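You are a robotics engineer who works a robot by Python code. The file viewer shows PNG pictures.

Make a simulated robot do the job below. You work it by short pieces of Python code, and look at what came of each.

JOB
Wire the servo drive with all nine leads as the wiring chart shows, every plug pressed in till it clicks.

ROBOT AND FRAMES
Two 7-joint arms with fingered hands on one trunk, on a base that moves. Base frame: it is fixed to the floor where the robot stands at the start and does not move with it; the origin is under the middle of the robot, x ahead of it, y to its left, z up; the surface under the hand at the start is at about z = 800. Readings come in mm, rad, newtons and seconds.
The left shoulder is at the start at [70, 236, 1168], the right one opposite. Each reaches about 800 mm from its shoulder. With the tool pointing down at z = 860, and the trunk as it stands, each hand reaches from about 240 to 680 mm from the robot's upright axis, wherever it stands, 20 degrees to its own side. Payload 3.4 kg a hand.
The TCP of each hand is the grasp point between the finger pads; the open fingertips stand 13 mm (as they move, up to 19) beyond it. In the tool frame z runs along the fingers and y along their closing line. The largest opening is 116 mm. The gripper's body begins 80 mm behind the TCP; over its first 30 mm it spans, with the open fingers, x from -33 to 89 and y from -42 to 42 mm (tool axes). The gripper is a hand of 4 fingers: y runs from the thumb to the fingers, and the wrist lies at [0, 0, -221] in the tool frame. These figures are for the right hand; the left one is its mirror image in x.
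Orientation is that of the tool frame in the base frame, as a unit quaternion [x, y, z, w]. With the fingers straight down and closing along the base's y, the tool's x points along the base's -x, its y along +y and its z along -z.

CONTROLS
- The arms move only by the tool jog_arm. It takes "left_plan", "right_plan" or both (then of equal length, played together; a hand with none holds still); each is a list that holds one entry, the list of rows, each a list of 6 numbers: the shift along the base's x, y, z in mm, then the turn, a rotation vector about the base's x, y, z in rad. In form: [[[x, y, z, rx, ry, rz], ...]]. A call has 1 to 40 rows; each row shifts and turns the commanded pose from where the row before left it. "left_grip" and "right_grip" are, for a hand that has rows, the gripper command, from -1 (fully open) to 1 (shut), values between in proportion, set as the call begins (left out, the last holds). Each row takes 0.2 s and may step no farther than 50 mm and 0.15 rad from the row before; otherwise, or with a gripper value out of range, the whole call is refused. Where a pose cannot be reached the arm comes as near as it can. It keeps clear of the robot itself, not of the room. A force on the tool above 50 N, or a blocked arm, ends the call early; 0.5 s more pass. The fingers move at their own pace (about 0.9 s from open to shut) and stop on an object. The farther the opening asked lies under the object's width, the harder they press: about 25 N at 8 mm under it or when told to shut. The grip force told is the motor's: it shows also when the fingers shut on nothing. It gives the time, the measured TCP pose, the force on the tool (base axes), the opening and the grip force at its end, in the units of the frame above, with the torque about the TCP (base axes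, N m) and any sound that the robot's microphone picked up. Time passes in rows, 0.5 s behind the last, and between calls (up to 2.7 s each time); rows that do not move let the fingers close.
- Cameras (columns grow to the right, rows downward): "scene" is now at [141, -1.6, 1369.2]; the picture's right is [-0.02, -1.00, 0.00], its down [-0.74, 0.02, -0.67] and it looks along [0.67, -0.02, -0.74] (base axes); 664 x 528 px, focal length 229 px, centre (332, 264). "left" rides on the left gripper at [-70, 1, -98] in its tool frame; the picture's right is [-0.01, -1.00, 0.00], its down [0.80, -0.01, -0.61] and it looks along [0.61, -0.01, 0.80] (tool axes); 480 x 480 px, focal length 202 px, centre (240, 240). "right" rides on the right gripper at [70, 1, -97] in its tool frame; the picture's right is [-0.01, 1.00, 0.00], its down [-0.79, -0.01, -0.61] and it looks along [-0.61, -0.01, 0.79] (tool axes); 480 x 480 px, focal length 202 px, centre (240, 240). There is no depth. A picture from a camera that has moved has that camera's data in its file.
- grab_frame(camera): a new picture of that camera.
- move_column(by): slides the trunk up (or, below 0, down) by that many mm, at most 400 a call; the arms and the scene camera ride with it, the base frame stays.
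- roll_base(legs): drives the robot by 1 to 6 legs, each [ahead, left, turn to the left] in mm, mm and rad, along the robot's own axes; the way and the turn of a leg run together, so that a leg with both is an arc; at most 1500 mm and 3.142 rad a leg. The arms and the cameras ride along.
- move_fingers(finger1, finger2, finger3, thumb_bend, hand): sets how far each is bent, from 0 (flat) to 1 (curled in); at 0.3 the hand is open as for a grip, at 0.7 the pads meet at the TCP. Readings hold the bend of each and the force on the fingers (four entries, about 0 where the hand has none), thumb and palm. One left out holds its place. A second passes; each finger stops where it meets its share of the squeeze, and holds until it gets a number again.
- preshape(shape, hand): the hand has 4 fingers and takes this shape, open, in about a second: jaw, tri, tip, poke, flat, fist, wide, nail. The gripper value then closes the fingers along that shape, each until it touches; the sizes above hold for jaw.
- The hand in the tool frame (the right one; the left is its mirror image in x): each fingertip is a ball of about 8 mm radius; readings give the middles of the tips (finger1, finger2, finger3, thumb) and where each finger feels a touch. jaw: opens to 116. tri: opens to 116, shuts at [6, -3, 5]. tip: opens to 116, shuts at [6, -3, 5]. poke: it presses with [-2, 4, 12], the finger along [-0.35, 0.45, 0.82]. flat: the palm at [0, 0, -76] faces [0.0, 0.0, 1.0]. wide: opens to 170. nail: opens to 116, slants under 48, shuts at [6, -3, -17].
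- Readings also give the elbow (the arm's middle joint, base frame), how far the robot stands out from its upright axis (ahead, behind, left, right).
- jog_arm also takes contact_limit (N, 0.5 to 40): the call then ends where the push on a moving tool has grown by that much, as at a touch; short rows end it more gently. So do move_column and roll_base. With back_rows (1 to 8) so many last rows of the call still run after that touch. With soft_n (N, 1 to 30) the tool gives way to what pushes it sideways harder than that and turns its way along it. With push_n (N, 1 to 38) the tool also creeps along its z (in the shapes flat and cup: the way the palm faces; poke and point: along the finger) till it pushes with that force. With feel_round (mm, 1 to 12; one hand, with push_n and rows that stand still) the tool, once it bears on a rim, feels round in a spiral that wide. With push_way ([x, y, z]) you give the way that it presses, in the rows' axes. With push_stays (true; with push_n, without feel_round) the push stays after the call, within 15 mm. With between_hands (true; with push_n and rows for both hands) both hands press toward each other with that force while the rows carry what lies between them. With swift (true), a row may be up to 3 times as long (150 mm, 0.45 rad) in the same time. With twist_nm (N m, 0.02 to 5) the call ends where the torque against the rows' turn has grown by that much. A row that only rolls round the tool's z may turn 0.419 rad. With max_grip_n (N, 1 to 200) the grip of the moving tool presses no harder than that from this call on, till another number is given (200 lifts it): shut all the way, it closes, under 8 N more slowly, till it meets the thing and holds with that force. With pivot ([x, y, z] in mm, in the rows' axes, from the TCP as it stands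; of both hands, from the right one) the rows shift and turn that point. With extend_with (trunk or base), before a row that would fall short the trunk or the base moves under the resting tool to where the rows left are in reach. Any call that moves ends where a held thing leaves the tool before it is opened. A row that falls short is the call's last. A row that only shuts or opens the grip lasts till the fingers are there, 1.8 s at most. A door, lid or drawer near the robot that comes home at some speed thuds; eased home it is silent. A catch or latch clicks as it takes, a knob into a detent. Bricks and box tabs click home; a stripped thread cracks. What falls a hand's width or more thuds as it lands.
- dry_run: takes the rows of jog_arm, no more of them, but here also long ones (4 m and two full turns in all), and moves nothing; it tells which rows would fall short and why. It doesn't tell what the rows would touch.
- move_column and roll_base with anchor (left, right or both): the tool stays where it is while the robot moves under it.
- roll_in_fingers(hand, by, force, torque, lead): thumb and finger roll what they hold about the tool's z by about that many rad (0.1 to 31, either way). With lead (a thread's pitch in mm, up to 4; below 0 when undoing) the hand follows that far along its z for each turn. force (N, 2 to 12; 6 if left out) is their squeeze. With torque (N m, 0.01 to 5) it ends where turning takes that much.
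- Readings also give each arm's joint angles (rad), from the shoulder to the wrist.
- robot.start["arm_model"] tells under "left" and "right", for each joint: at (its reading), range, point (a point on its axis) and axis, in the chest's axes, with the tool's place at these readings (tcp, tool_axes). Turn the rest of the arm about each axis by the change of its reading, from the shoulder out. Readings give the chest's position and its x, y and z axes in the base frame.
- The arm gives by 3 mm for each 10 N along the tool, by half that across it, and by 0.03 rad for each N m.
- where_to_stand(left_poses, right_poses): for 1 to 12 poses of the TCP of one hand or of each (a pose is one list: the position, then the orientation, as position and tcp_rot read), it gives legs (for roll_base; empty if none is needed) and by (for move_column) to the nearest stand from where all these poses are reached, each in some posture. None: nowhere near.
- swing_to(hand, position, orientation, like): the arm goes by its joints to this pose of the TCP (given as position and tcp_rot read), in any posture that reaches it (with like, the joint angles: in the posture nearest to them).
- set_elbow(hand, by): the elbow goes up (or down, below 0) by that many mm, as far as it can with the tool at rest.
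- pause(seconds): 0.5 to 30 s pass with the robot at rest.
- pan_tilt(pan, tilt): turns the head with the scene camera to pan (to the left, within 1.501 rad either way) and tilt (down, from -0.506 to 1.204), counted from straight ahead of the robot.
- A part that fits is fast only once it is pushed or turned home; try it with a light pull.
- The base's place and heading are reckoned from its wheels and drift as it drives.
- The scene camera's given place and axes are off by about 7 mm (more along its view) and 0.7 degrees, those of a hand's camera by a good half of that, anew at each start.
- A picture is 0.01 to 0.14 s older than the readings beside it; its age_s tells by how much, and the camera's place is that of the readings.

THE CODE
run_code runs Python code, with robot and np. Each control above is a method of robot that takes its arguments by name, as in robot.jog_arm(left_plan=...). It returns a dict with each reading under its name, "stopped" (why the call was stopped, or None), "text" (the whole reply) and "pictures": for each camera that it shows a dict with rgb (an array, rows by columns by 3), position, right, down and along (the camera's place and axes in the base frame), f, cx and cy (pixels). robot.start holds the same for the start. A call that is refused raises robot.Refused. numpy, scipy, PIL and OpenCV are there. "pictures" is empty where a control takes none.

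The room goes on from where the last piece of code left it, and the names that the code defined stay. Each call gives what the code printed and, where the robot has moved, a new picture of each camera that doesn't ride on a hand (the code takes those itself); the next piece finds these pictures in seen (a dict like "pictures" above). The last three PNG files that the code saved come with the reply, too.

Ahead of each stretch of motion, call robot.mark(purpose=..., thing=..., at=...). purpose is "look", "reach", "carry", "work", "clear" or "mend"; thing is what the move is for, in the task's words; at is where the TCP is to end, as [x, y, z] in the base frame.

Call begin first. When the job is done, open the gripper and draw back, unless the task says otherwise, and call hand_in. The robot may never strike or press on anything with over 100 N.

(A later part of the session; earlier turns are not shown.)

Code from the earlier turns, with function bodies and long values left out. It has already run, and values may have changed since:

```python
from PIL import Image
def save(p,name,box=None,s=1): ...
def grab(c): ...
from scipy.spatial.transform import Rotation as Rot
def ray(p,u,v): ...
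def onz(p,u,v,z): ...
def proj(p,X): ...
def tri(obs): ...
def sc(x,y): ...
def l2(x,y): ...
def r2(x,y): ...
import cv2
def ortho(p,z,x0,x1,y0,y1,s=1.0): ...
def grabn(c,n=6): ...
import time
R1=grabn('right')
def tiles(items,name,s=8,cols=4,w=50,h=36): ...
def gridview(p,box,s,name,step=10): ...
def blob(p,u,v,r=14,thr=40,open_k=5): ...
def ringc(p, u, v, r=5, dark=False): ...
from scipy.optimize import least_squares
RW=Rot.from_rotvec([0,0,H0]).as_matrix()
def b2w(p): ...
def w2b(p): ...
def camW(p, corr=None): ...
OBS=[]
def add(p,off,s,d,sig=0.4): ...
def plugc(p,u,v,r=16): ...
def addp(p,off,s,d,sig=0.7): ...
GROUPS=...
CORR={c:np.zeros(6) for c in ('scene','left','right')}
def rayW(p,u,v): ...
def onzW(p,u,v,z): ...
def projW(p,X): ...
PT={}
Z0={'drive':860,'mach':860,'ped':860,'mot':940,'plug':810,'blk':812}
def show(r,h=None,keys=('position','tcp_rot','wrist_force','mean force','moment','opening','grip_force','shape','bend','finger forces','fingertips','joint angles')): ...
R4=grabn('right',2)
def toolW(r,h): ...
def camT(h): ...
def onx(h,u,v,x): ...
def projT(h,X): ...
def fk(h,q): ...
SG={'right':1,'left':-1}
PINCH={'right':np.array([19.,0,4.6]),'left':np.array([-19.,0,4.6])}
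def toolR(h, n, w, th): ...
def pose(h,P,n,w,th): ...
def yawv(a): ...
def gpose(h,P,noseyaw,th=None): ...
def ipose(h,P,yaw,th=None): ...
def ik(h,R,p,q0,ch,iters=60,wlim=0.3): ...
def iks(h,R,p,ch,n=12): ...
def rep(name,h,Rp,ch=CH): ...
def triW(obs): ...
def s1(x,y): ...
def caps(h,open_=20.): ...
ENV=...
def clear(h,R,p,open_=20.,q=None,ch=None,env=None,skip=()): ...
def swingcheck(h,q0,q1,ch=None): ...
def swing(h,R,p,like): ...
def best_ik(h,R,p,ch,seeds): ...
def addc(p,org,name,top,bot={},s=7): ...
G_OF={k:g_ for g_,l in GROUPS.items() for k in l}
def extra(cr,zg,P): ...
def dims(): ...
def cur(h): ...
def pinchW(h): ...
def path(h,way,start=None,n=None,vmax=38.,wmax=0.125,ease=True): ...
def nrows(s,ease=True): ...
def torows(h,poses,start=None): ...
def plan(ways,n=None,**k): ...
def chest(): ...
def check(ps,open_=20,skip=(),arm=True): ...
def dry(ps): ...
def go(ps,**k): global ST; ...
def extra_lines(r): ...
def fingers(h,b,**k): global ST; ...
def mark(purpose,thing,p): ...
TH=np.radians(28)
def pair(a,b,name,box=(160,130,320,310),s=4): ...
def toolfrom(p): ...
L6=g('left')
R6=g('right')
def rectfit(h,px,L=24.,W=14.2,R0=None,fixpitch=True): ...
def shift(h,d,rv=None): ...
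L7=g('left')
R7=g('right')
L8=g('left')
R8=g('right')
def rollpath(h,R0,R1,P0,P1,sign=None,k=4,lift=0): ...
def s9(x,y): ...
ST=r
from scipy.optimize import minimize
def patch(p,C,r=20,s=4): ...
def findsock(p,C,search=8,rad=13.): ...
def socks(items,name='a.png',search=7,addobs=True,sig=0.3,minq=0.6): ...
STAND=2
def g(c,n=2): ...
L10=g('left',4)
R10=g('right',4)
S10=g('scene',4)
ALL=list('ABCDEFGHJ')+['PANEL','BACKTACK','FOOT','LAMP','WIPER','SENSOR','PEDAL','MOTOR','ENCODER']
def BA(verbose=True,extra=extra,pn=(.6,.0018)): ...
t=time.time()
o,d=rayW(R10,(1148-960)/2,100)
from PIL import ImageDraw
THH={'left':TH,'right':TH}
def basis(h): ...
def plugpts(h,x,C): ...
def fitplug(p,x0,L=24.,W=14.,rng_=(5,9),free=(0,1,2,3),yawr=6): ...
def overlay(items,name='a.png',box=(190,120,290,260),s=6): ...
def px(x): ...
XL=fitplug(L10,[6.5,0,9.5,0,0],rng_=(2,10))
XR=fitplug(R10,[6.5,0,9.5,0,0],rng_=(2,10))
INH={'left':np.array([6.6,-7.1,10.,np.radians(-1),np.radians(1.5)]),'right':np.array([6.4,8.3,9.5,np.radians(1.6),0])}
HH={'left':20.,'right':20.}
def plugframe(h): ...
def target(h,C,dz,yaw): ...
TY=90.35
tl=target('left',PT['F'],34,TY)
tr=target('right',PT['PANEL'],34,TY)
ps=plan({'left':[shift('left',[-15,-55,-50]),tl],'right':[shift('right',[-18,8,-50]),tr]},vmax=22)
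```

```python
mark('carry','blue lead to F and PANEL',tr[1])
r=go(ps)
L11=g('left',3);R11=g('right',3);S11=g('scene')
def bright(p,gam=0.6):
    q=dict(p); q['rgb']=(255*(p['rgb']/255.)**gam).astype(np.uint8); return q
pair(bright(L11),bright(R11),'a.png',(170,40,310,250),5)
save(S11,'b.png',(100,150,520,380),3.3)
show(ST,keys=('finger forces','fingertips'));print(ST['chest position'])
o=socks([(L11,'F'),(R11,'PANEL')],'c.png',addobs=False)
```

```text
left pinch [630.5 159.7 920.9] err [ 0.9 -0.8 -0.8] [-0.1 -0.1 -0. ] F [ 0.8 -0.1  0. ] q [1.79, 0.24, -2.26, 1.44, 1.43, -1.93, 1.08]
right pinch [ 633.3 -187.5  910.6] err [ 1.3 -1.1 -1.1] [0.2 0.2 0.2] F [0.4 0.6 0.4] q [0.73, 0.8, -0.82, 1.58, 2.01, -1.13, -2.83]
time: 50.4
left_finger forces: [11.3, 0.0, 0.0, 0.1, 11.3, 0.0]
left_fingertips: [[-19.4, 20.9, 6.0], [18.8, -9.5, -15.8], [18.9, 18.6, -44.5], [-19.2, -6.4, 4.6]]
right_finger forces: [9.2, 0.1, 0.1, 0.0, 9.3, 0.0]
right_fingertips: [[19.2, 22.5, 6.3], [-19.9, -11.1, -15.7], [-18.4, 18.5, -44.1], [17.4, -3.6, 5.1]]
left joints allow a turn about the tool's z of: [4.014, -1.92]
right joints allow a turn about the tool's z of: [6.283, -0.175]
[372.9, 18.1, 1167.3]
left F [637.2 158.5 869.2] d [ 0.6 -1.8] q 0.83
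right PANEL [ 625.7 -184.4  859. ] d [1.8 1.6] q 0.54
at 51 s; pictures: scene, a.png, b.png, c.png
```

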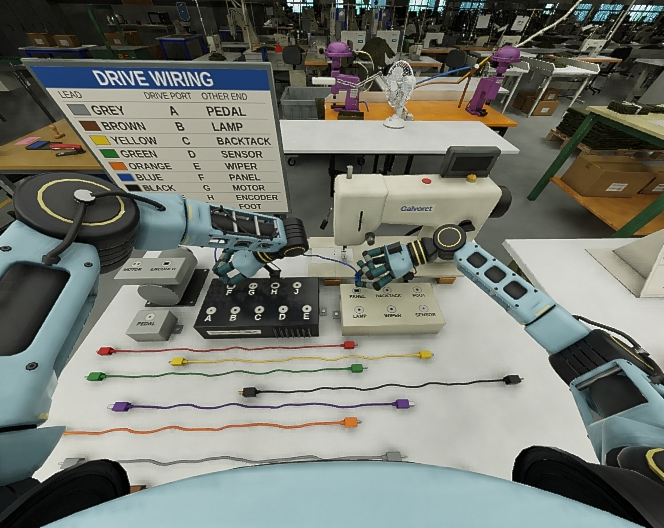

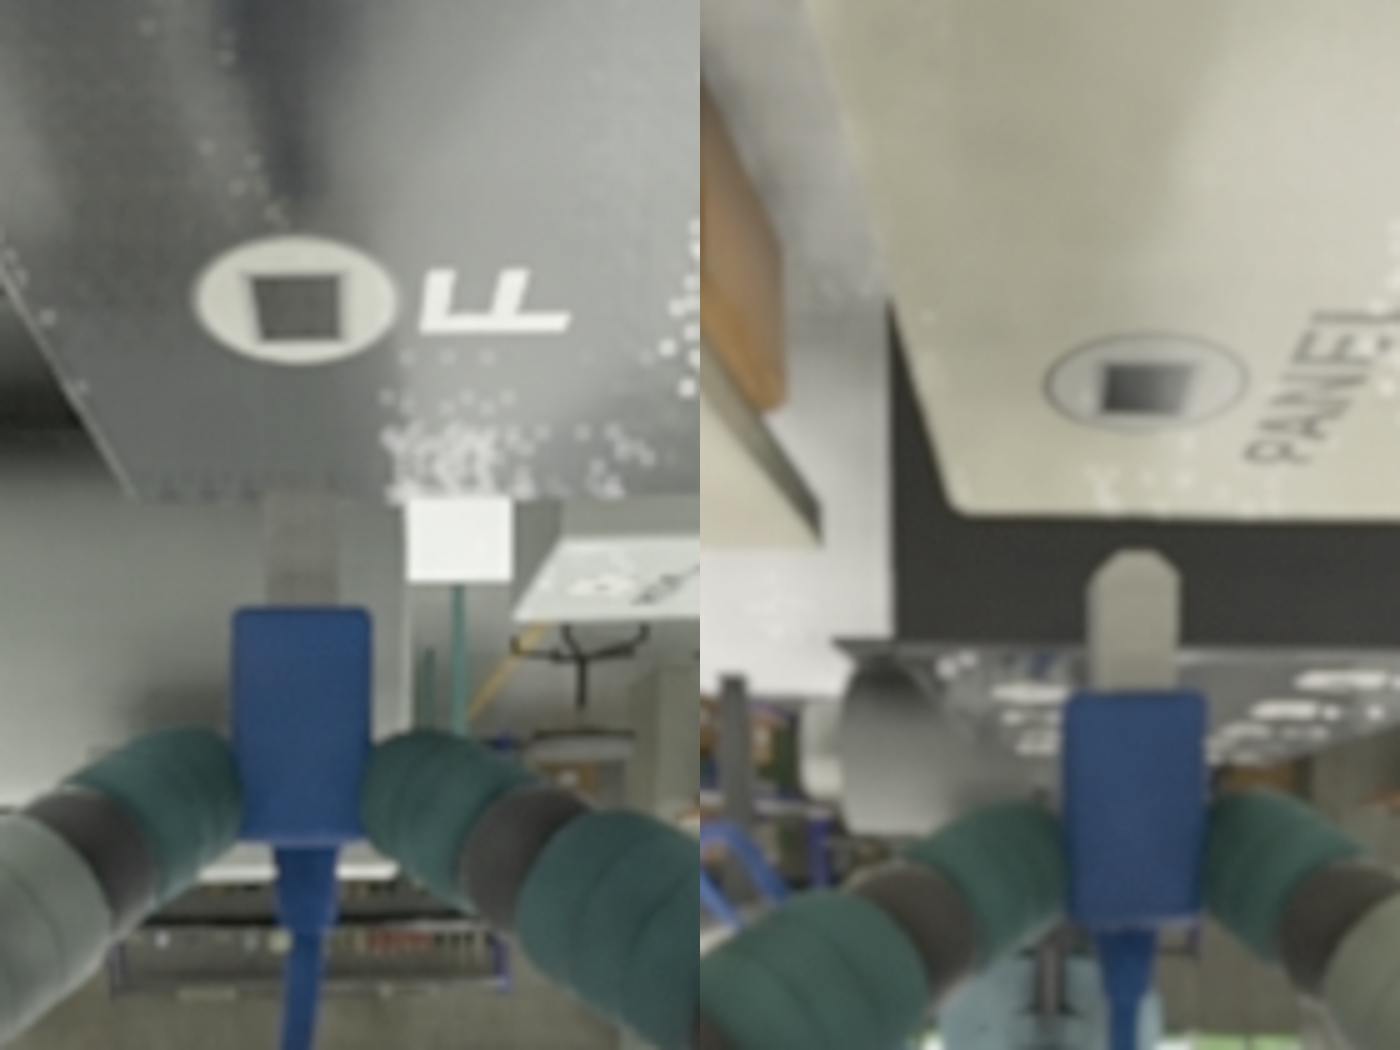

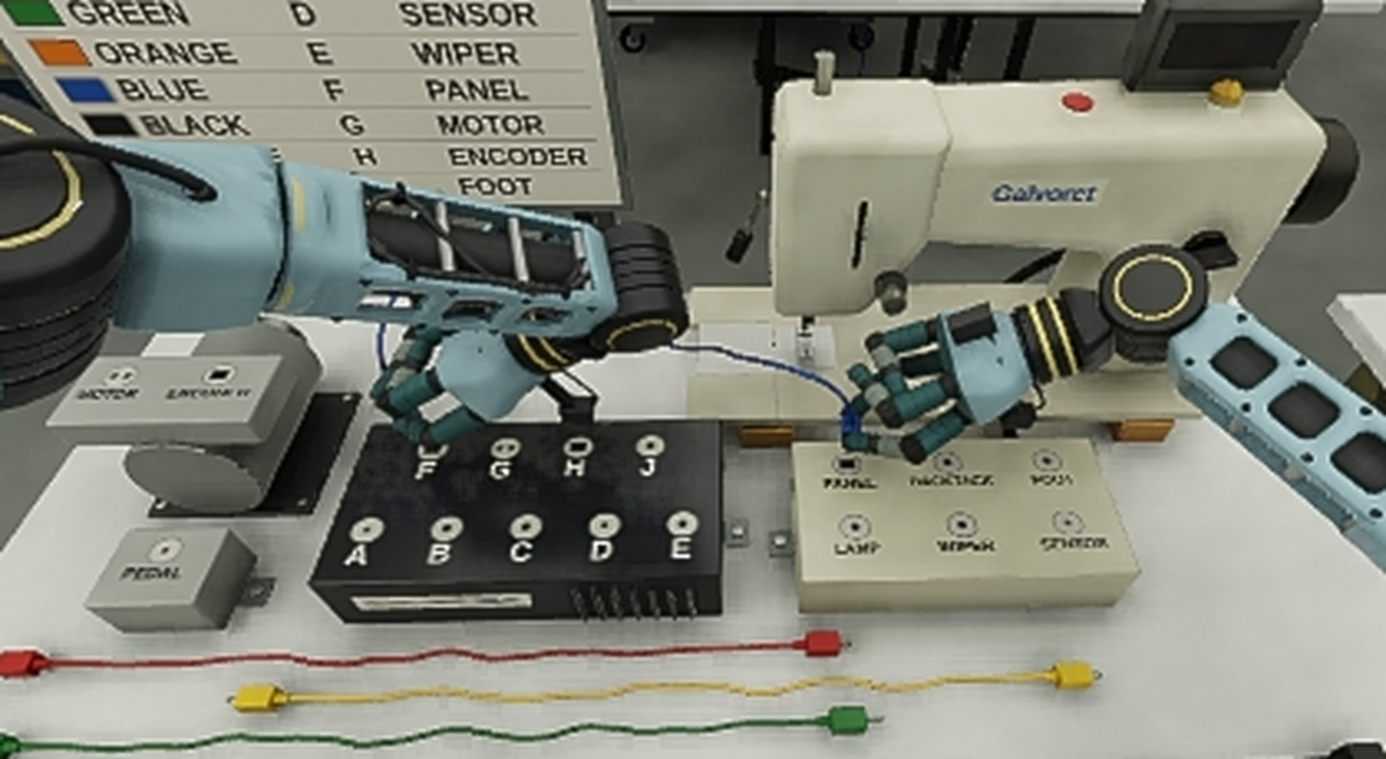

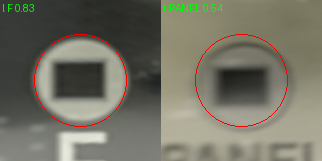

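```python
def ringfit(p,C,R0=11.0,free_r=True,dark=None):
    """fit the disc outline on the plane z=C[2]; returns centre, radius"""
    im=cv2.GaussianBlur(p['rgb'].astype(np.float32).mean(2),(0,0),0.6)
    a=np.linspace(0,2*np.pi,72,endpoint=False); U=np.stack([np.cos(a),np.sin(a),0*a],1)
    def samp(uv): return cv2.remap(im,(uv[None,:,0]-.5).astype(np.float32),(uv[None,:,1]-.5).astype(np.float32),cv2.INTER_CUBIC)[0]
    def F(x):
        c=np.array([x[0],x[1],C[2]]); e=projW(p,c+x[2]*U); t=np.roll(e,-1,0)-np.roll(e,1,0); n=np.stack([t[:,1],-t[:,0]],1); n/=np.linalg.norm(n,axis=1)[:,None]
        n*=np.sign(((e-projW(p,c))*n).sum(1))[:,None]
        if dark: v=(samp(e-1.6*n)+samp(e+1.6*n))/2-samp(e)
        else: v=samp(e-.7*n)-samp(e+.7*n)
        return -np.sum(np.sign(v)*np.sqrt(np.abs(v)+1))
    best=min(([C[0]+i,C[1]+j,r_] for i in np.arange(-4,4.1,.5) for j in np.arange(-4,4.1,.5) for r_ in (10.4,11.)),key=F)
    r_=minimize(F,best,method='Nelder-Mead',options=dict(initial_simplex=np.vstack([best,np.array(best)+np.eye(3)*.3]),xatol=.005,fatol=.001))
    return np.array([r_.x[0],r_.x[1],C[2]]),r_.x[2]
def aim(p,k,name=None,wy=0.5):
    h=p['cam']; C,rad=ringfit(p,PT[k],dark=G_OF[k]!='drive')
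    Rt,t=toolfrom(p); Rp,o=plugframe(h); face=t+Rt@o; n=Rt@Rp[:,0]; w=Rt@Rp[:,2]
    tip=face+12*n
    wv=np.array([w[0],w[1],0]);wv/=np.linalg.norm(wv)
    Cb=C-(1-wy)*((C-PT[k])@wv)*wv
    print(h,k,'ring',C,'r %.2f'%rad,'map',PT[k],'tip',tip,'lean',np.degrees(n[:2]),'yaw %.1f'%np.degrees(np.arctan2(-w[1],-w[0])),'offset',Cb-tip)
    return Cb-tip,C,rad,tip
def aimview(items,name='a.png',box=(170,40,310,250),s=5):
    w=s*(box[2]-box[0]); im=Image.new('RGB',(w*len(items),s*(box[3]-box[1])))
    for i,(p,(off,C,rad,tip)) in enumerate(items):
        t=Image.fromarray(bright(p)['rgb']).crop(box).resize((w,im.height),Image.BICUBIC); d=ImageDraw.Draw(t); h=p['cam']; x=INH[h];H=HH[h]
        f=lambda Cc:[tuple(v) for v in (projT(h,plugpts(h,x,Cc))-box[:2])*s]
        fw=lambda Cc:[tuple(v) for v in (projW(p,Cc)-box[:2])*s]
        d.line(f([[12,-7,0],[12,7,0],[-12,7,0],[-12,-7,0],[12,-7,0]]),fill=(255,0,255)); d.line(f([[-22,0,-H/2],[24,0,-H/2]]),fill=(255,0,0))
        a=np.linspace(0,2*np.pi,40); d.line(fw(C+rad*np.stack([np.cos(a),np.sin(a),0*a],1)),fill=(0,255,0))
        q=np.array([tip[0],tip[1],C[2]]); d.line(fw([q-[2,0,0],q+[2,0,0]]),fill=(255,0,0)); d.line(fw([q-[0,2,0],q+[0,2,0]]),fill=(255,0,0))
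        im.paste(t,(i*w,0))
    im.save(name)
for p in (L11,R11):
    h=p['cam']; x=fitplug(p,INH[h],rng_=(1.5,1.5),free=(0,1,3),yawr=3); print(h,px(x))
aL=aim(L11,'F');aR=aim(R11,'PANEL')
aimview([(L11,aL),(R11,aR)])
```

```text
left [s 6.7 lat -7.3 top 10.0 yaw -0.2 pitch 1.5]
right [s 5.8 lat 8.4 top 9.5 yaw 0.5 pitch 0.0]
left F ring [637.3 158.3 869.2] r 10.72 map [636.6 160.3 869.2] tip [637.1 159.7 888.8] lean [ 0.  -0.1] yaw 90.4 offset [  0.1  -0.4 -19.6]
right PANEL ring [ 624.1 -185.1  859. ] r 11.04 map [ 623.9 -186.   859. ] tip [ 625.3 -188.1  880.1] lean [-0.2  0.1] yaw 90.4 offset [ -1.2   2.6 -21.1]
at 51 s; pictures: a.png
```

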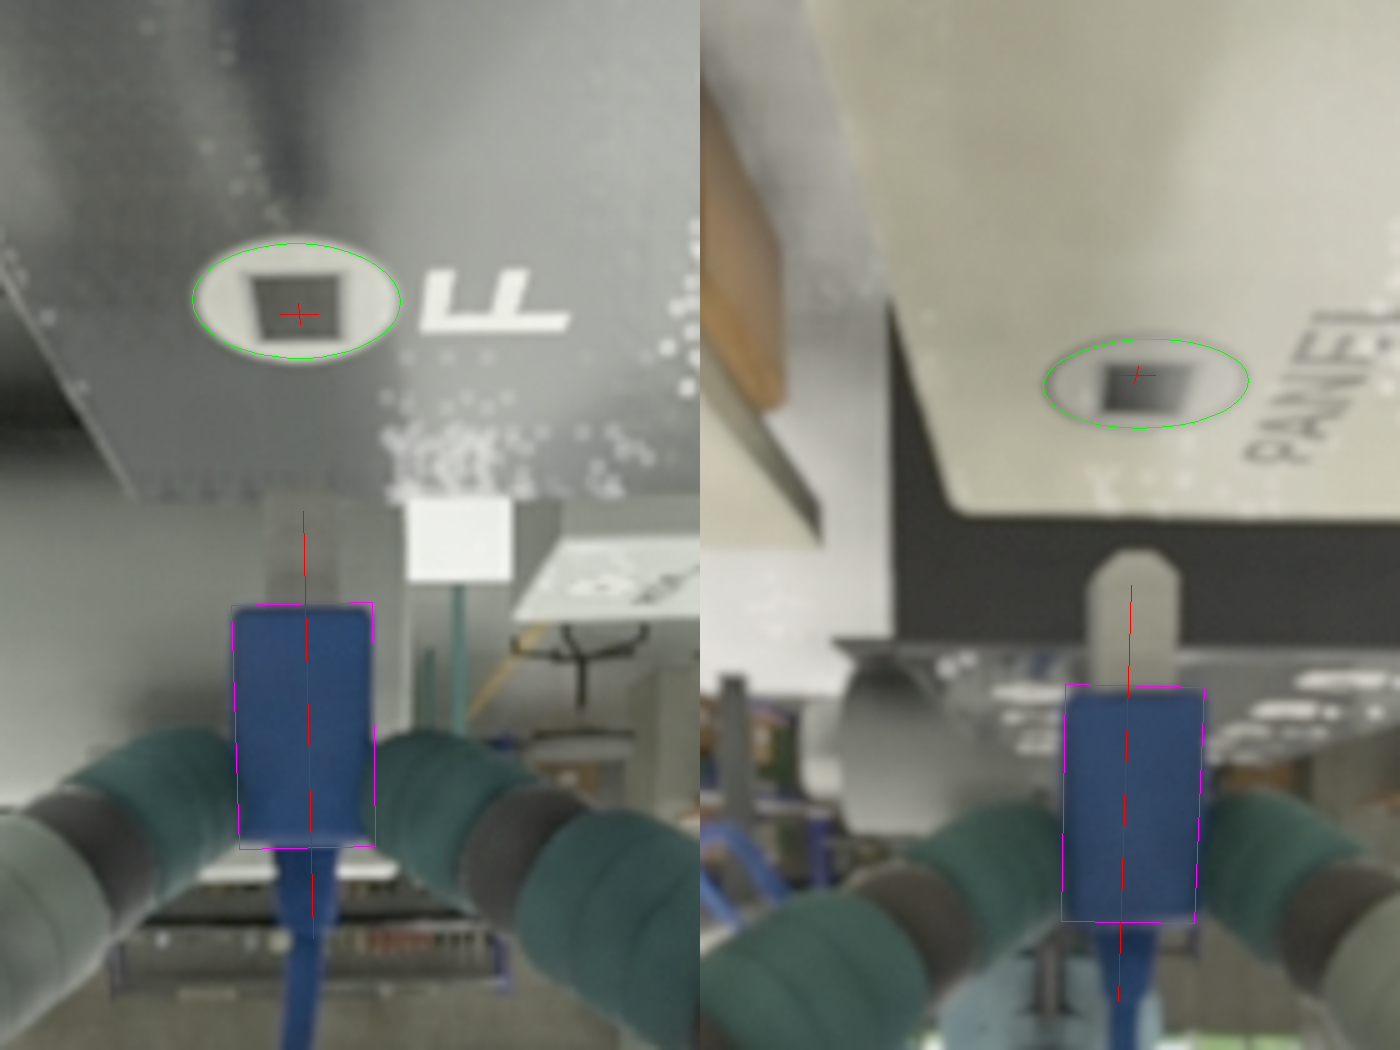

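```python
def rowsW(L): return [[float(v) for v in np.concatenate([RW@np.array(d[:3],float),RW@np.array(d[3:] if len(d)>3 else [0,0,0],float)])] for d in L]
def jog(plans,**k):
    global ST
    r=robot.jog_arm(**{h+'_plan':[rowsW(L)] for h,L in plans.items()},**k); ST=r
    for h in plans:
        print(h,'pinch',pinchW(h),'F',RW.T@np.array(r[h+'_wrist_force']),'mean',RW.T@np.array(r.get(h+'_mean force',[0,0,0])),'M',(RW.T@np.array(r[h+'_moment'])).round(2).tolist(),'fing',r[h+'_finger forces'][0],r[h+'_finger forces'][4])
    extra_lines(r); return r
mark('work','blue plug into PANEL',pinchW('right')+[-1.2,2.6,-33])
r=jog({'right':[[-.7,1.6,-8],[-.5,1,-7]]+[[0,0,-2]]*9},contact_limit=10)
R12=g('right',2)
pair(bright(R11),bright(R12),'a.png',(190,110,310,250),5)
```

```text
right pinch [ 632.5 -183.4  882.8] F [ 0.7 -0.5  2.4] mean [0. 0. 0.] M [-0.03, 0.02, 0.02] fing 9.4 10.0
  > stopped in row 11 (right hand): the force on the tool changed by as much as was asked; the commanded pose now lies on the row's line, as far along as the tool got
at 54 s; pictures: scene, a.png
```

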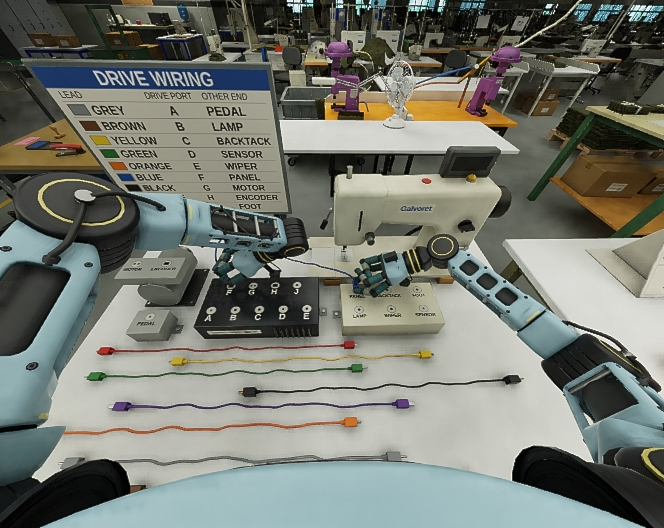

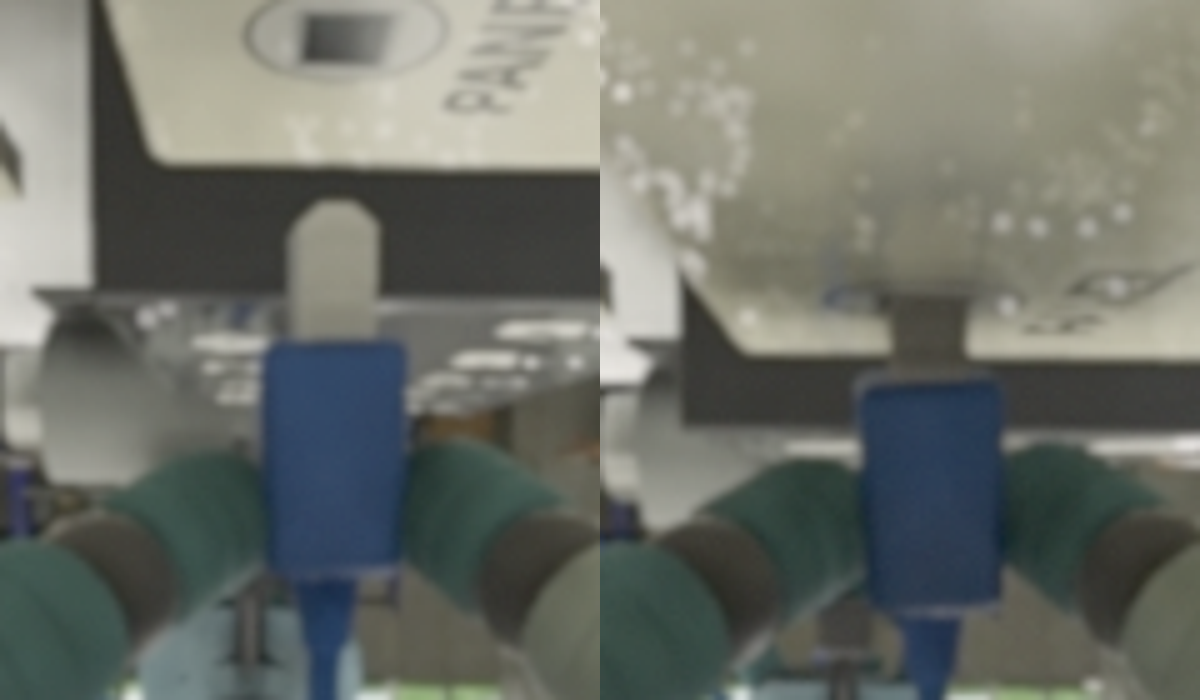

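```python
r=robot.move_fingers(hand='right',finger1=0.74); ST=r
show(r,'right',keys=('finger forces','fingertips','mean force','bend'))
r=jog({'right':[[0,0,-1],[0,0,-.7],[0,0,0],[0,0,0],[0,0,0]]})
R13=g('right',2)
pair(bright(R12),bright(R13),'a.png',(200,140,310,250),6)
show(r,'right',keys=('finger forces','fingertips','mean force','bend'))
```

```text
time: 55.4
right_mean force: [0.65, -0.8, 2.91]
right_bend: [0.59, 0.84, 1.0, 0.7]
right_finger forces: [7.2, 0.1, 0.0, 0.1, 8.5, 0.0]
right_fingertips: [[19.0, 23.4, 6.8], [-19.9, -11.1, -15.7], [-18.4, 18.5, -44.1], [17.6, -3.8, 5.1]]
right pinch [ 632.4 -184.5  883.6] F [-0.3 -0.2  3.5] mean [ 0.7 -0.9  4.6] M [-0.03, 0.05, 0.07] fing 7.2 7.7
time: 56.5
right_mean force: [0.5, -0.99, 4.6]
right_bend: [0.59, 0.84, 1.0, 0.7]
right_finger forces: [7.2, 0.1, 0.1, 0.0, 7.7, 0.0]
right_fingertips: [[19.0, 23.4, 6.8], [-19.9, -11.1, -15.7], [-18.4, 18.5, -44.1], [17.6, -3.8, 5.1]]
right joints allow a turn about the tool's z of: [6.283, -0.175]
at 57 s; pictures: scene, a.png
```

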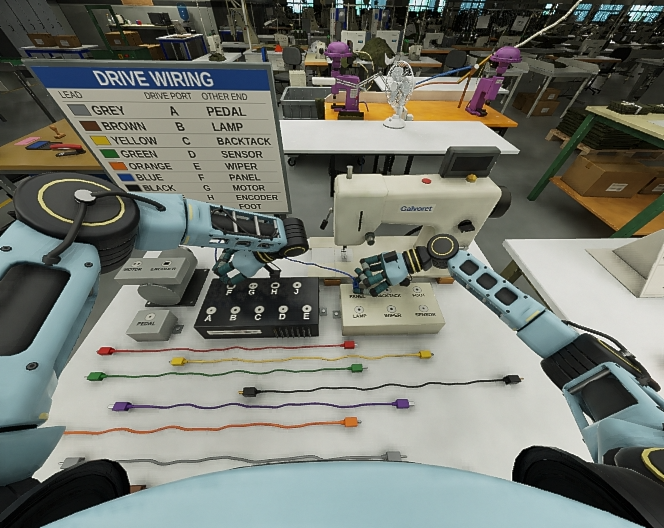

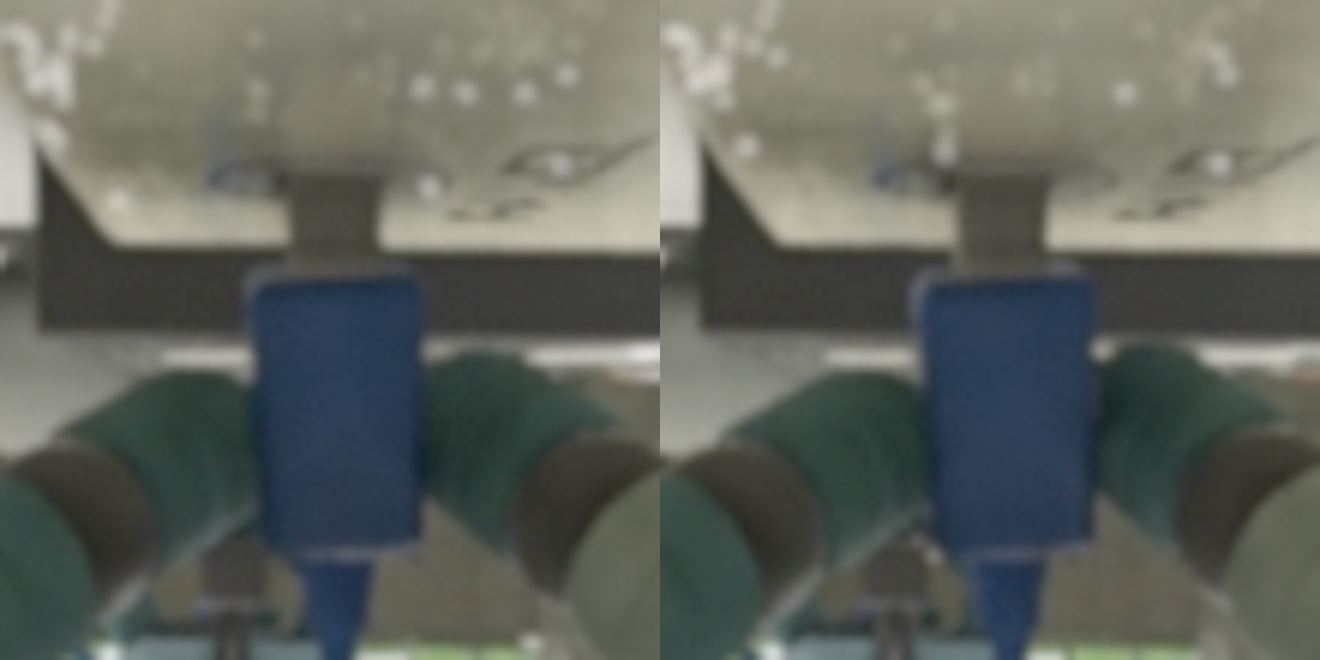

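```python
mark('work','blue plug into F',pinchW('left')+[0,.8,-32])
r=jog({'left':[[.1,.5,-8],[0,.3,-6],[0,0,-3],[0,0,-2],[0,0,-1]]})
L12=g('left',2)
r=jog({'left':[[0,0,0]]*10},push_n=8,push_way=[0,0,-1])
L13=g('left',2)
pair(bright(L12),bright(L13),'a.png',(180,110,290,230),6)
```

```text
left pinch [630.6 159.7 902.5] F [ 0.3 -1.3  6.3] mean [0. 0. 0.] M [-0.03, -0.06, 0.01] fing 11.9 11.7
left pinch [630.6 159.9 902.4] F [ 0.1 -0.9  8.1] mean [ 0.2 -0.8  7.8] M [-0.02, -0.06, 0.01] fing 11.7 11.9
at 60 s; pictures: scene, a.png
```

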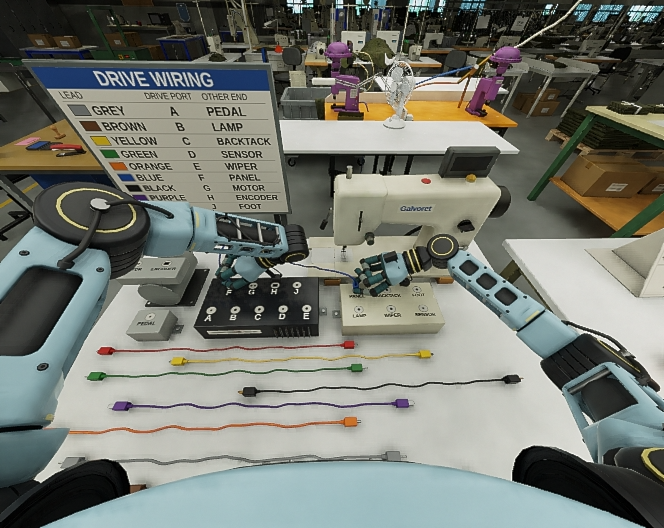

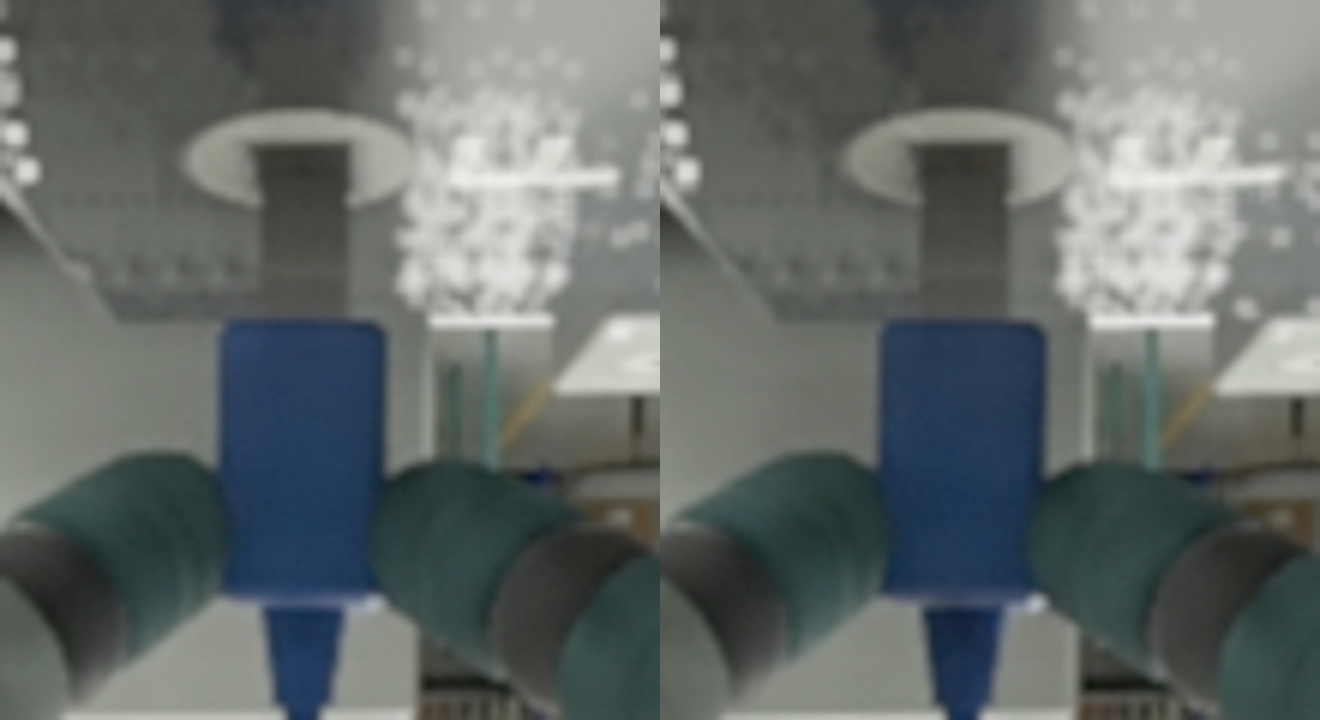

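```python
L13=g('left',8);R13=g('right',8)
def enh(p,box,s,lo=None,hi=None):
    a=p['rgb'][box[1]:box[3],box[0]:box[2]].astype(np.float32)
    lo=np.percentile(a,1) if lo is None else lo; hi=np.percentile(a,80) if hi is None else hi
    a=np.clip((a-lo)/(hi-lo),0,1)**0.7*255
    return Image.fromarray(a.astype(np.uint8)).resize((s*(box[2]-box[0]),s*(box[3]-box[1])),Image.BICUBIC)
im=Image.new('RGB',(1400,700)); im.paste(enh(L13,(205,120,255,170),14),(0,0)); im.paste(enh(R13,(232,150,282,200),14),(700,0)); im.save('a.png')
C,rad=ringfit(L13,PT['F']); print(C,rad)
Rt,t=toolfrom(L13); Rp,o=plugframe('left'); print(t+Rt@o)
Rt,t=toolfrom(R13); print(t+Rt@PINCH['right'])
S13=g('scene',6); save(S13,'b.png',(330,255,410,305),14)
```

```text
[637.2 159.2 869.2] 11.21550032702718
[637.5 159.3 883.7]
[ 632.1 -185.8  882.7]
at 60 s; pictures: a.png, b.png
```

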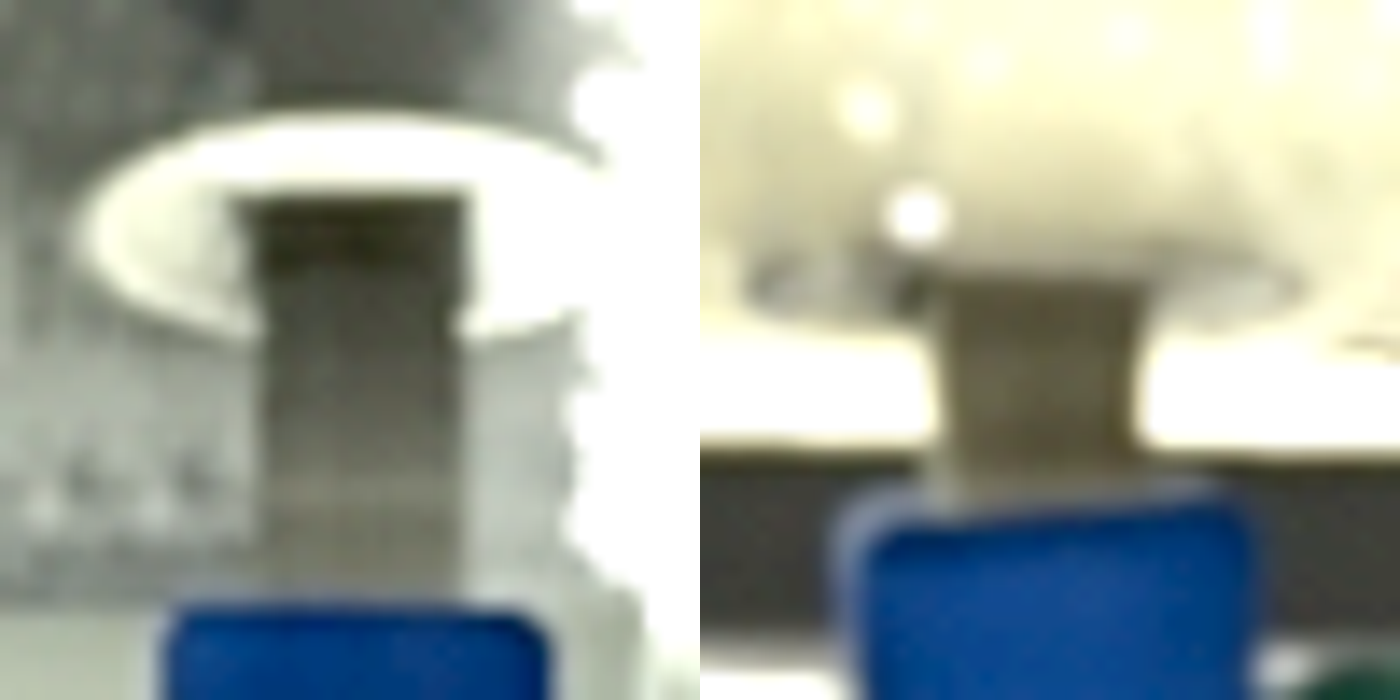

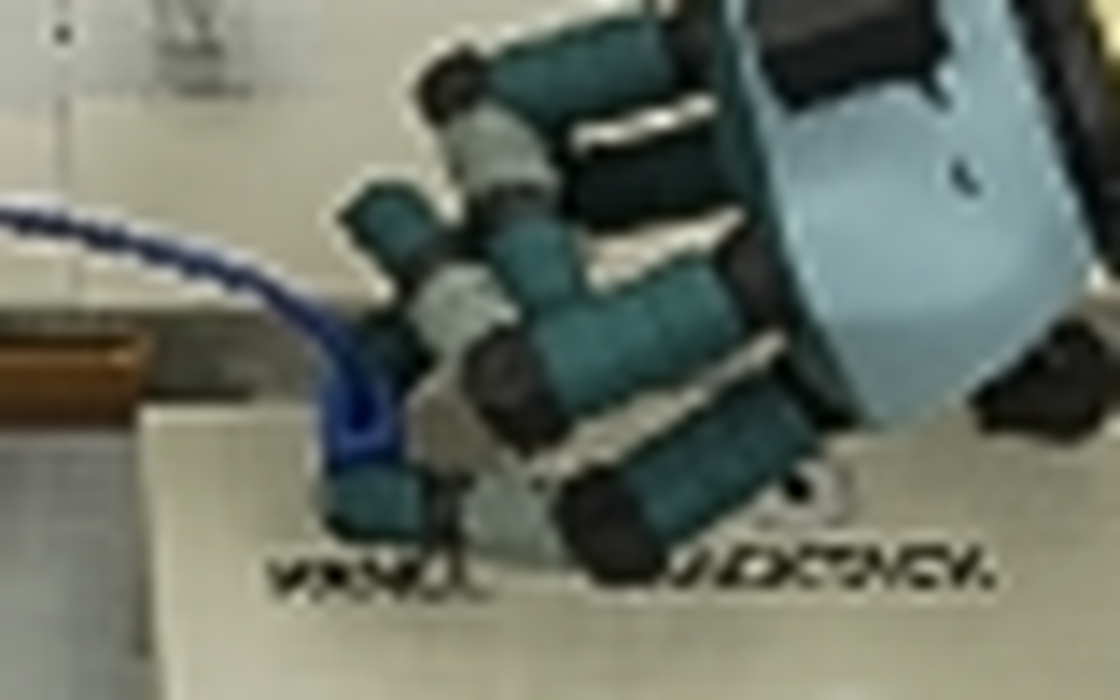

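```python
r=jog({'left':[[0,0,2.5],[0,-2.3,0],[0,0,-1.5],[0,0,-1],[0,0,-1]]})
r=jog({'left':[[0,0,0]]*10},push_n=8,push_way=[0,0,-1])
L14=g('left',4)
im=Image.new('RGB',(1400,900)); im.paste(enh(L13,(195,120,265,210),10),(0,0)); im.paste(enh(L14,(195,120,265,210),10),(700,0)); im.save('a.png')
```

```text
left pinch [630.1 156.8 901.9] F [0.4 0.3 8.5] mean [0. 0. 0.] M [-0.03, -0.05, -0.01] fing 11.9 11.8
left pinch [630.3 156.5 901.7] F [-0.9 -0.8  7.1] mean [ 0.1 -0.7  7.6] M [-0.02, -0.08, -0.03] fing 11.9 12.0
at 63 s; pictures: scene, a.png
```

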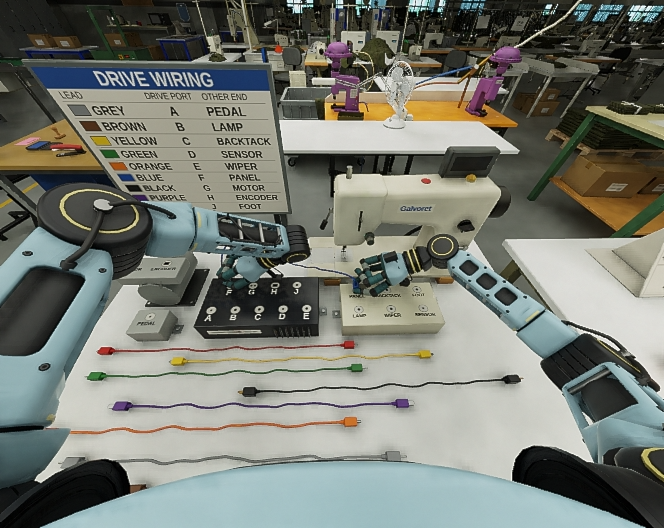

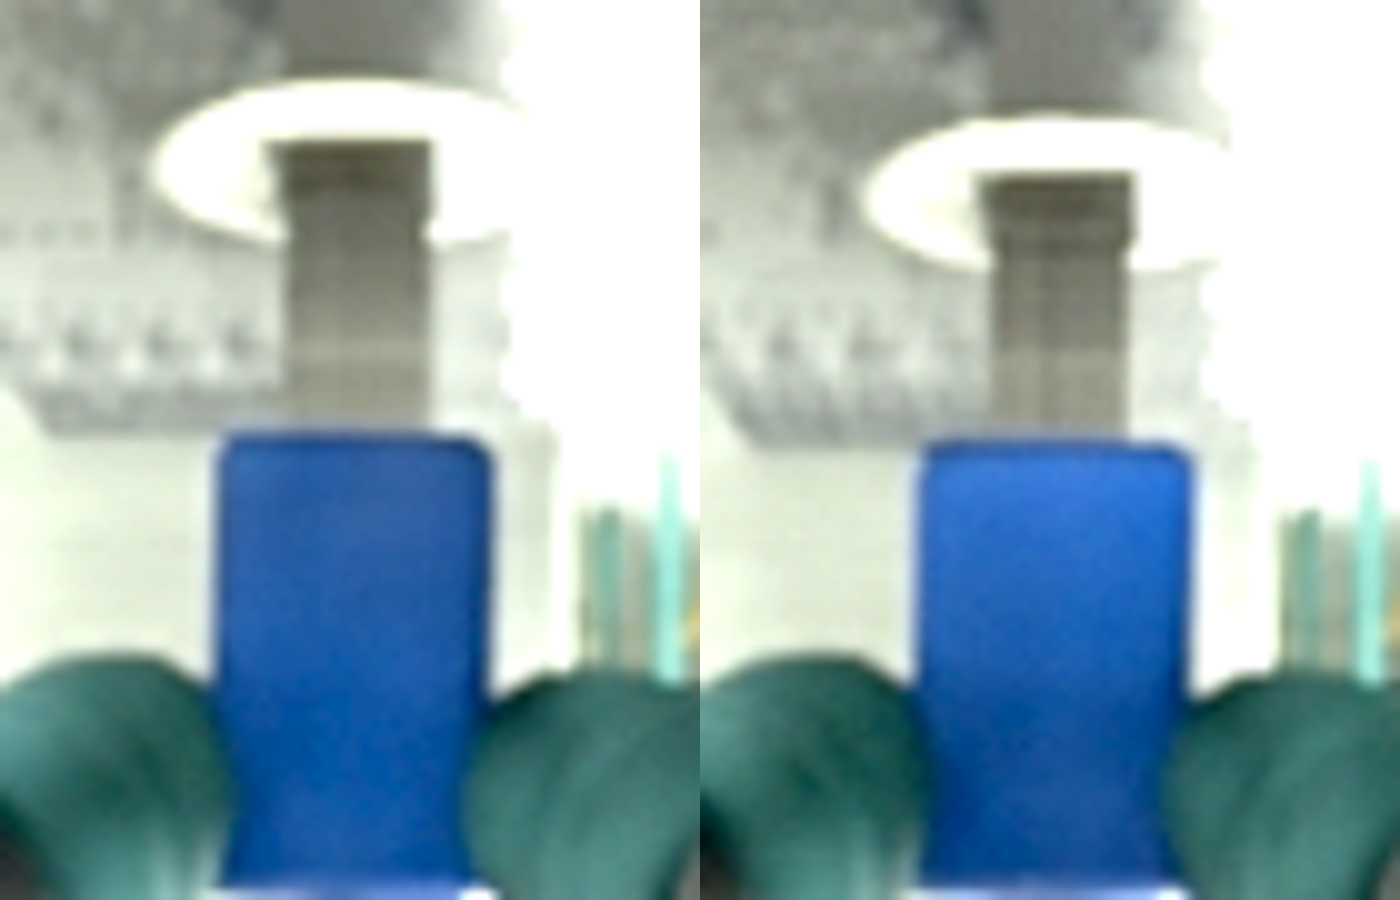

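```python
L14=g('left',8)
def strip(ps,box,s,name,gam=0.6):
    w=s*(box[2]-box[0]); im=Image.new('RGB',(w*len(ps),s*(box[3]-box[1])))
    for i,p in enumerate(ps): im.paste(Image.fromarray(bright(p,gam)['rgb']).crop(box).resize((w,im.height),Image.BICUBIC),(i*w,0))
    im.save(name)
strip([L7,L8,L11,L13,L14],(210,125,250,245),8,'a.png')
S14=g('scene',6); save(S14,'b.png',(200,245,280,305),14)
```

```text
at 63 s; pictures: a.png, b.png
```

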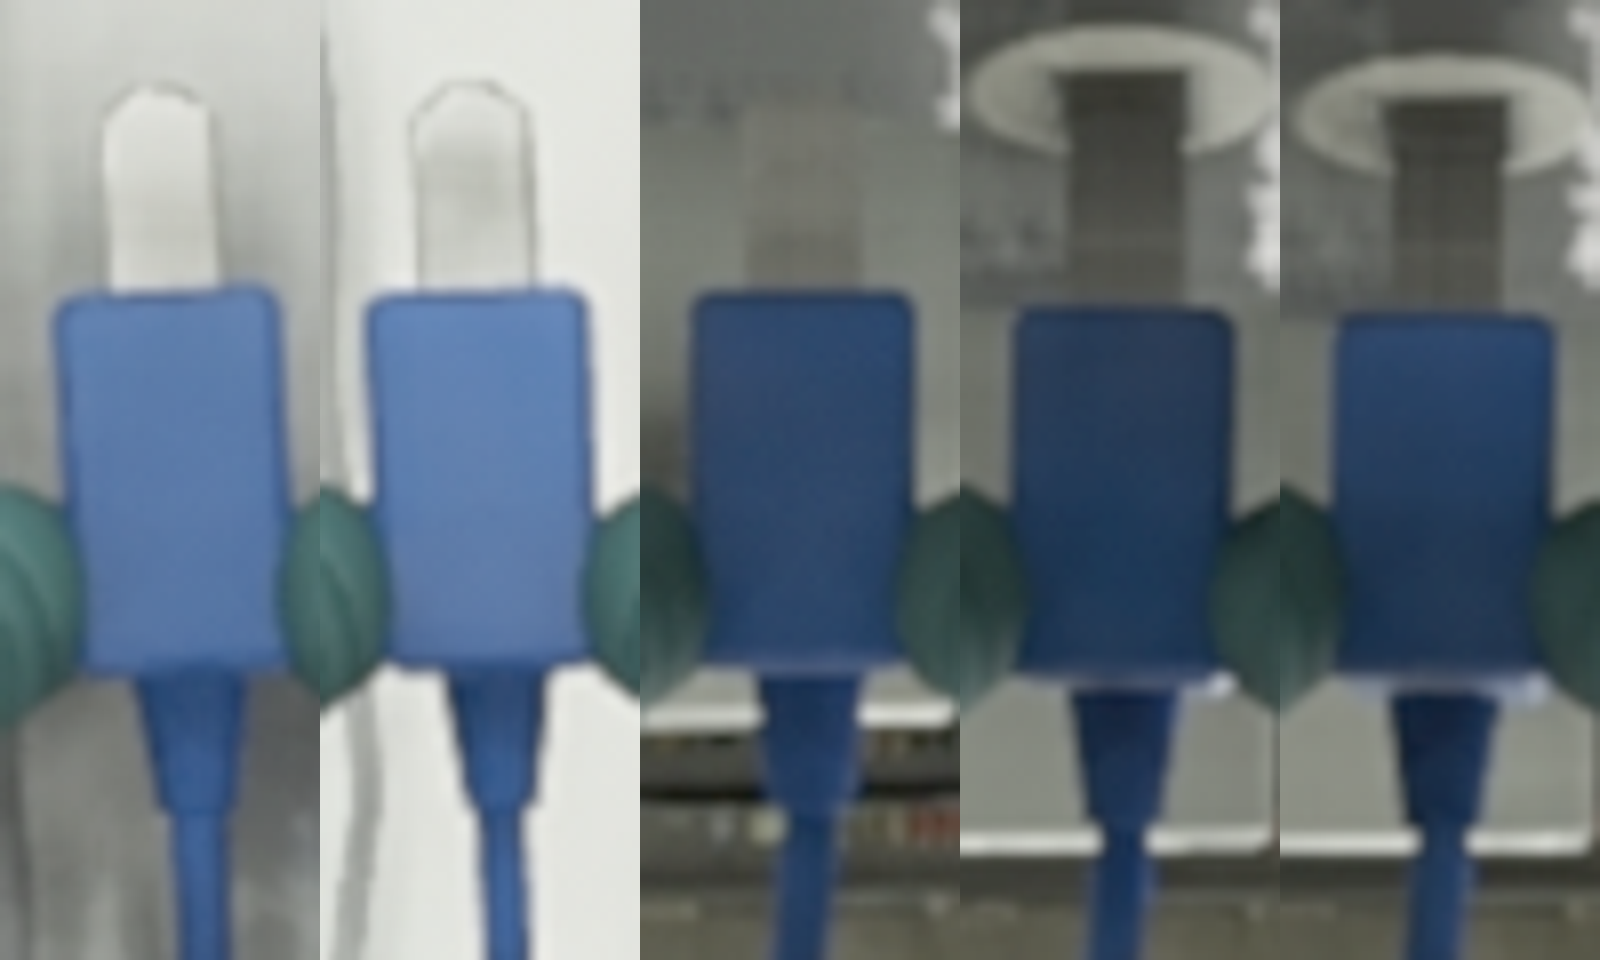

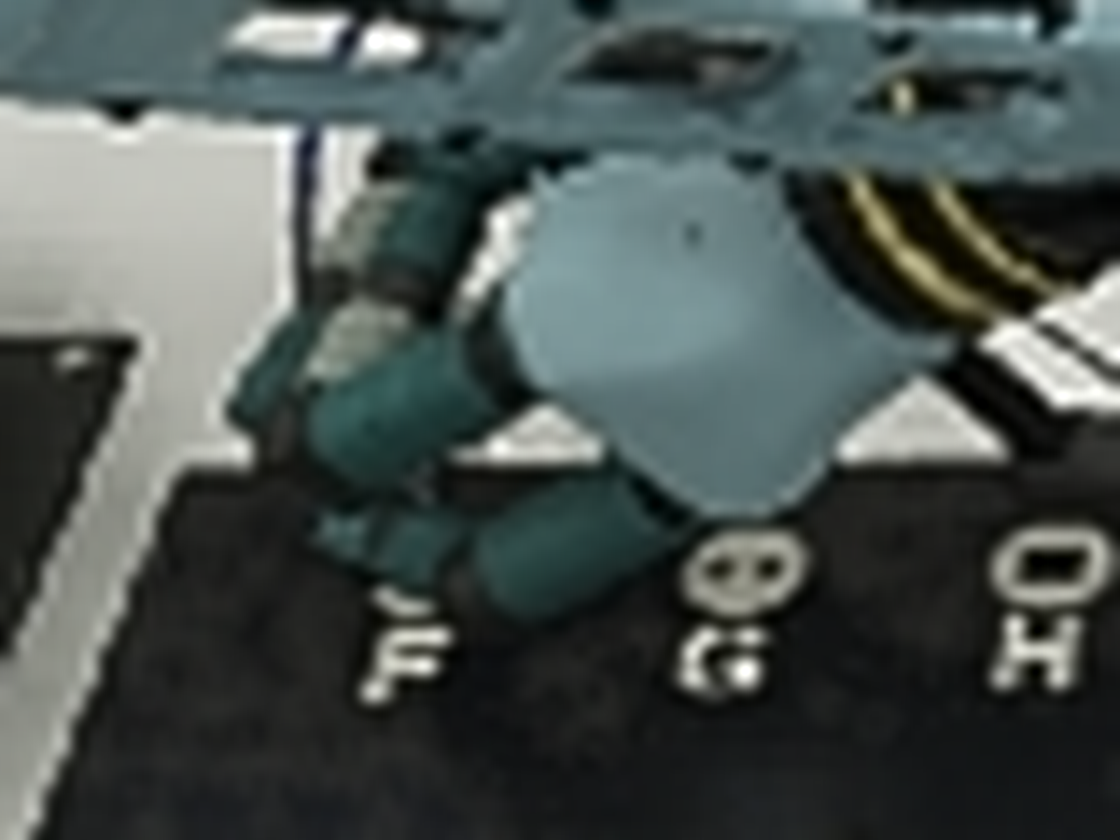

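```python
mark('mend','blue plug into F',pinchW('left')+[0,1.5,9])
a=np.radians(-8)
ps={'left':path('left',[shift('left',[0,0,5]),shift('left',[0,1.3,10],[a,0,0])],n=4)}
r=go(ps)
L15=g('left',8)
strip([L8,L11,L14,L15],(205,95,255,245),6,'a.png')
C,rad=ringfit(L15,PT['F']); print(C,rad); Rt,t=toolfrom(L15); print(t+Rt@PINCH['left'])
```

```text
left pinch [630.5 158.2 909.5] err [ 0.4  0.5 -2.2] [-0.1  0.3 -0. ] F [-0.8 -0.  -0.7] q [1.79, 0.33, -2.21, 1.5, 1.43, -1.85, 1.07]
[637.2 159.7 869.2] 10.809138845540064
[630.  159.2 909.4]
at 65 s; pictures: scene, a.png
```

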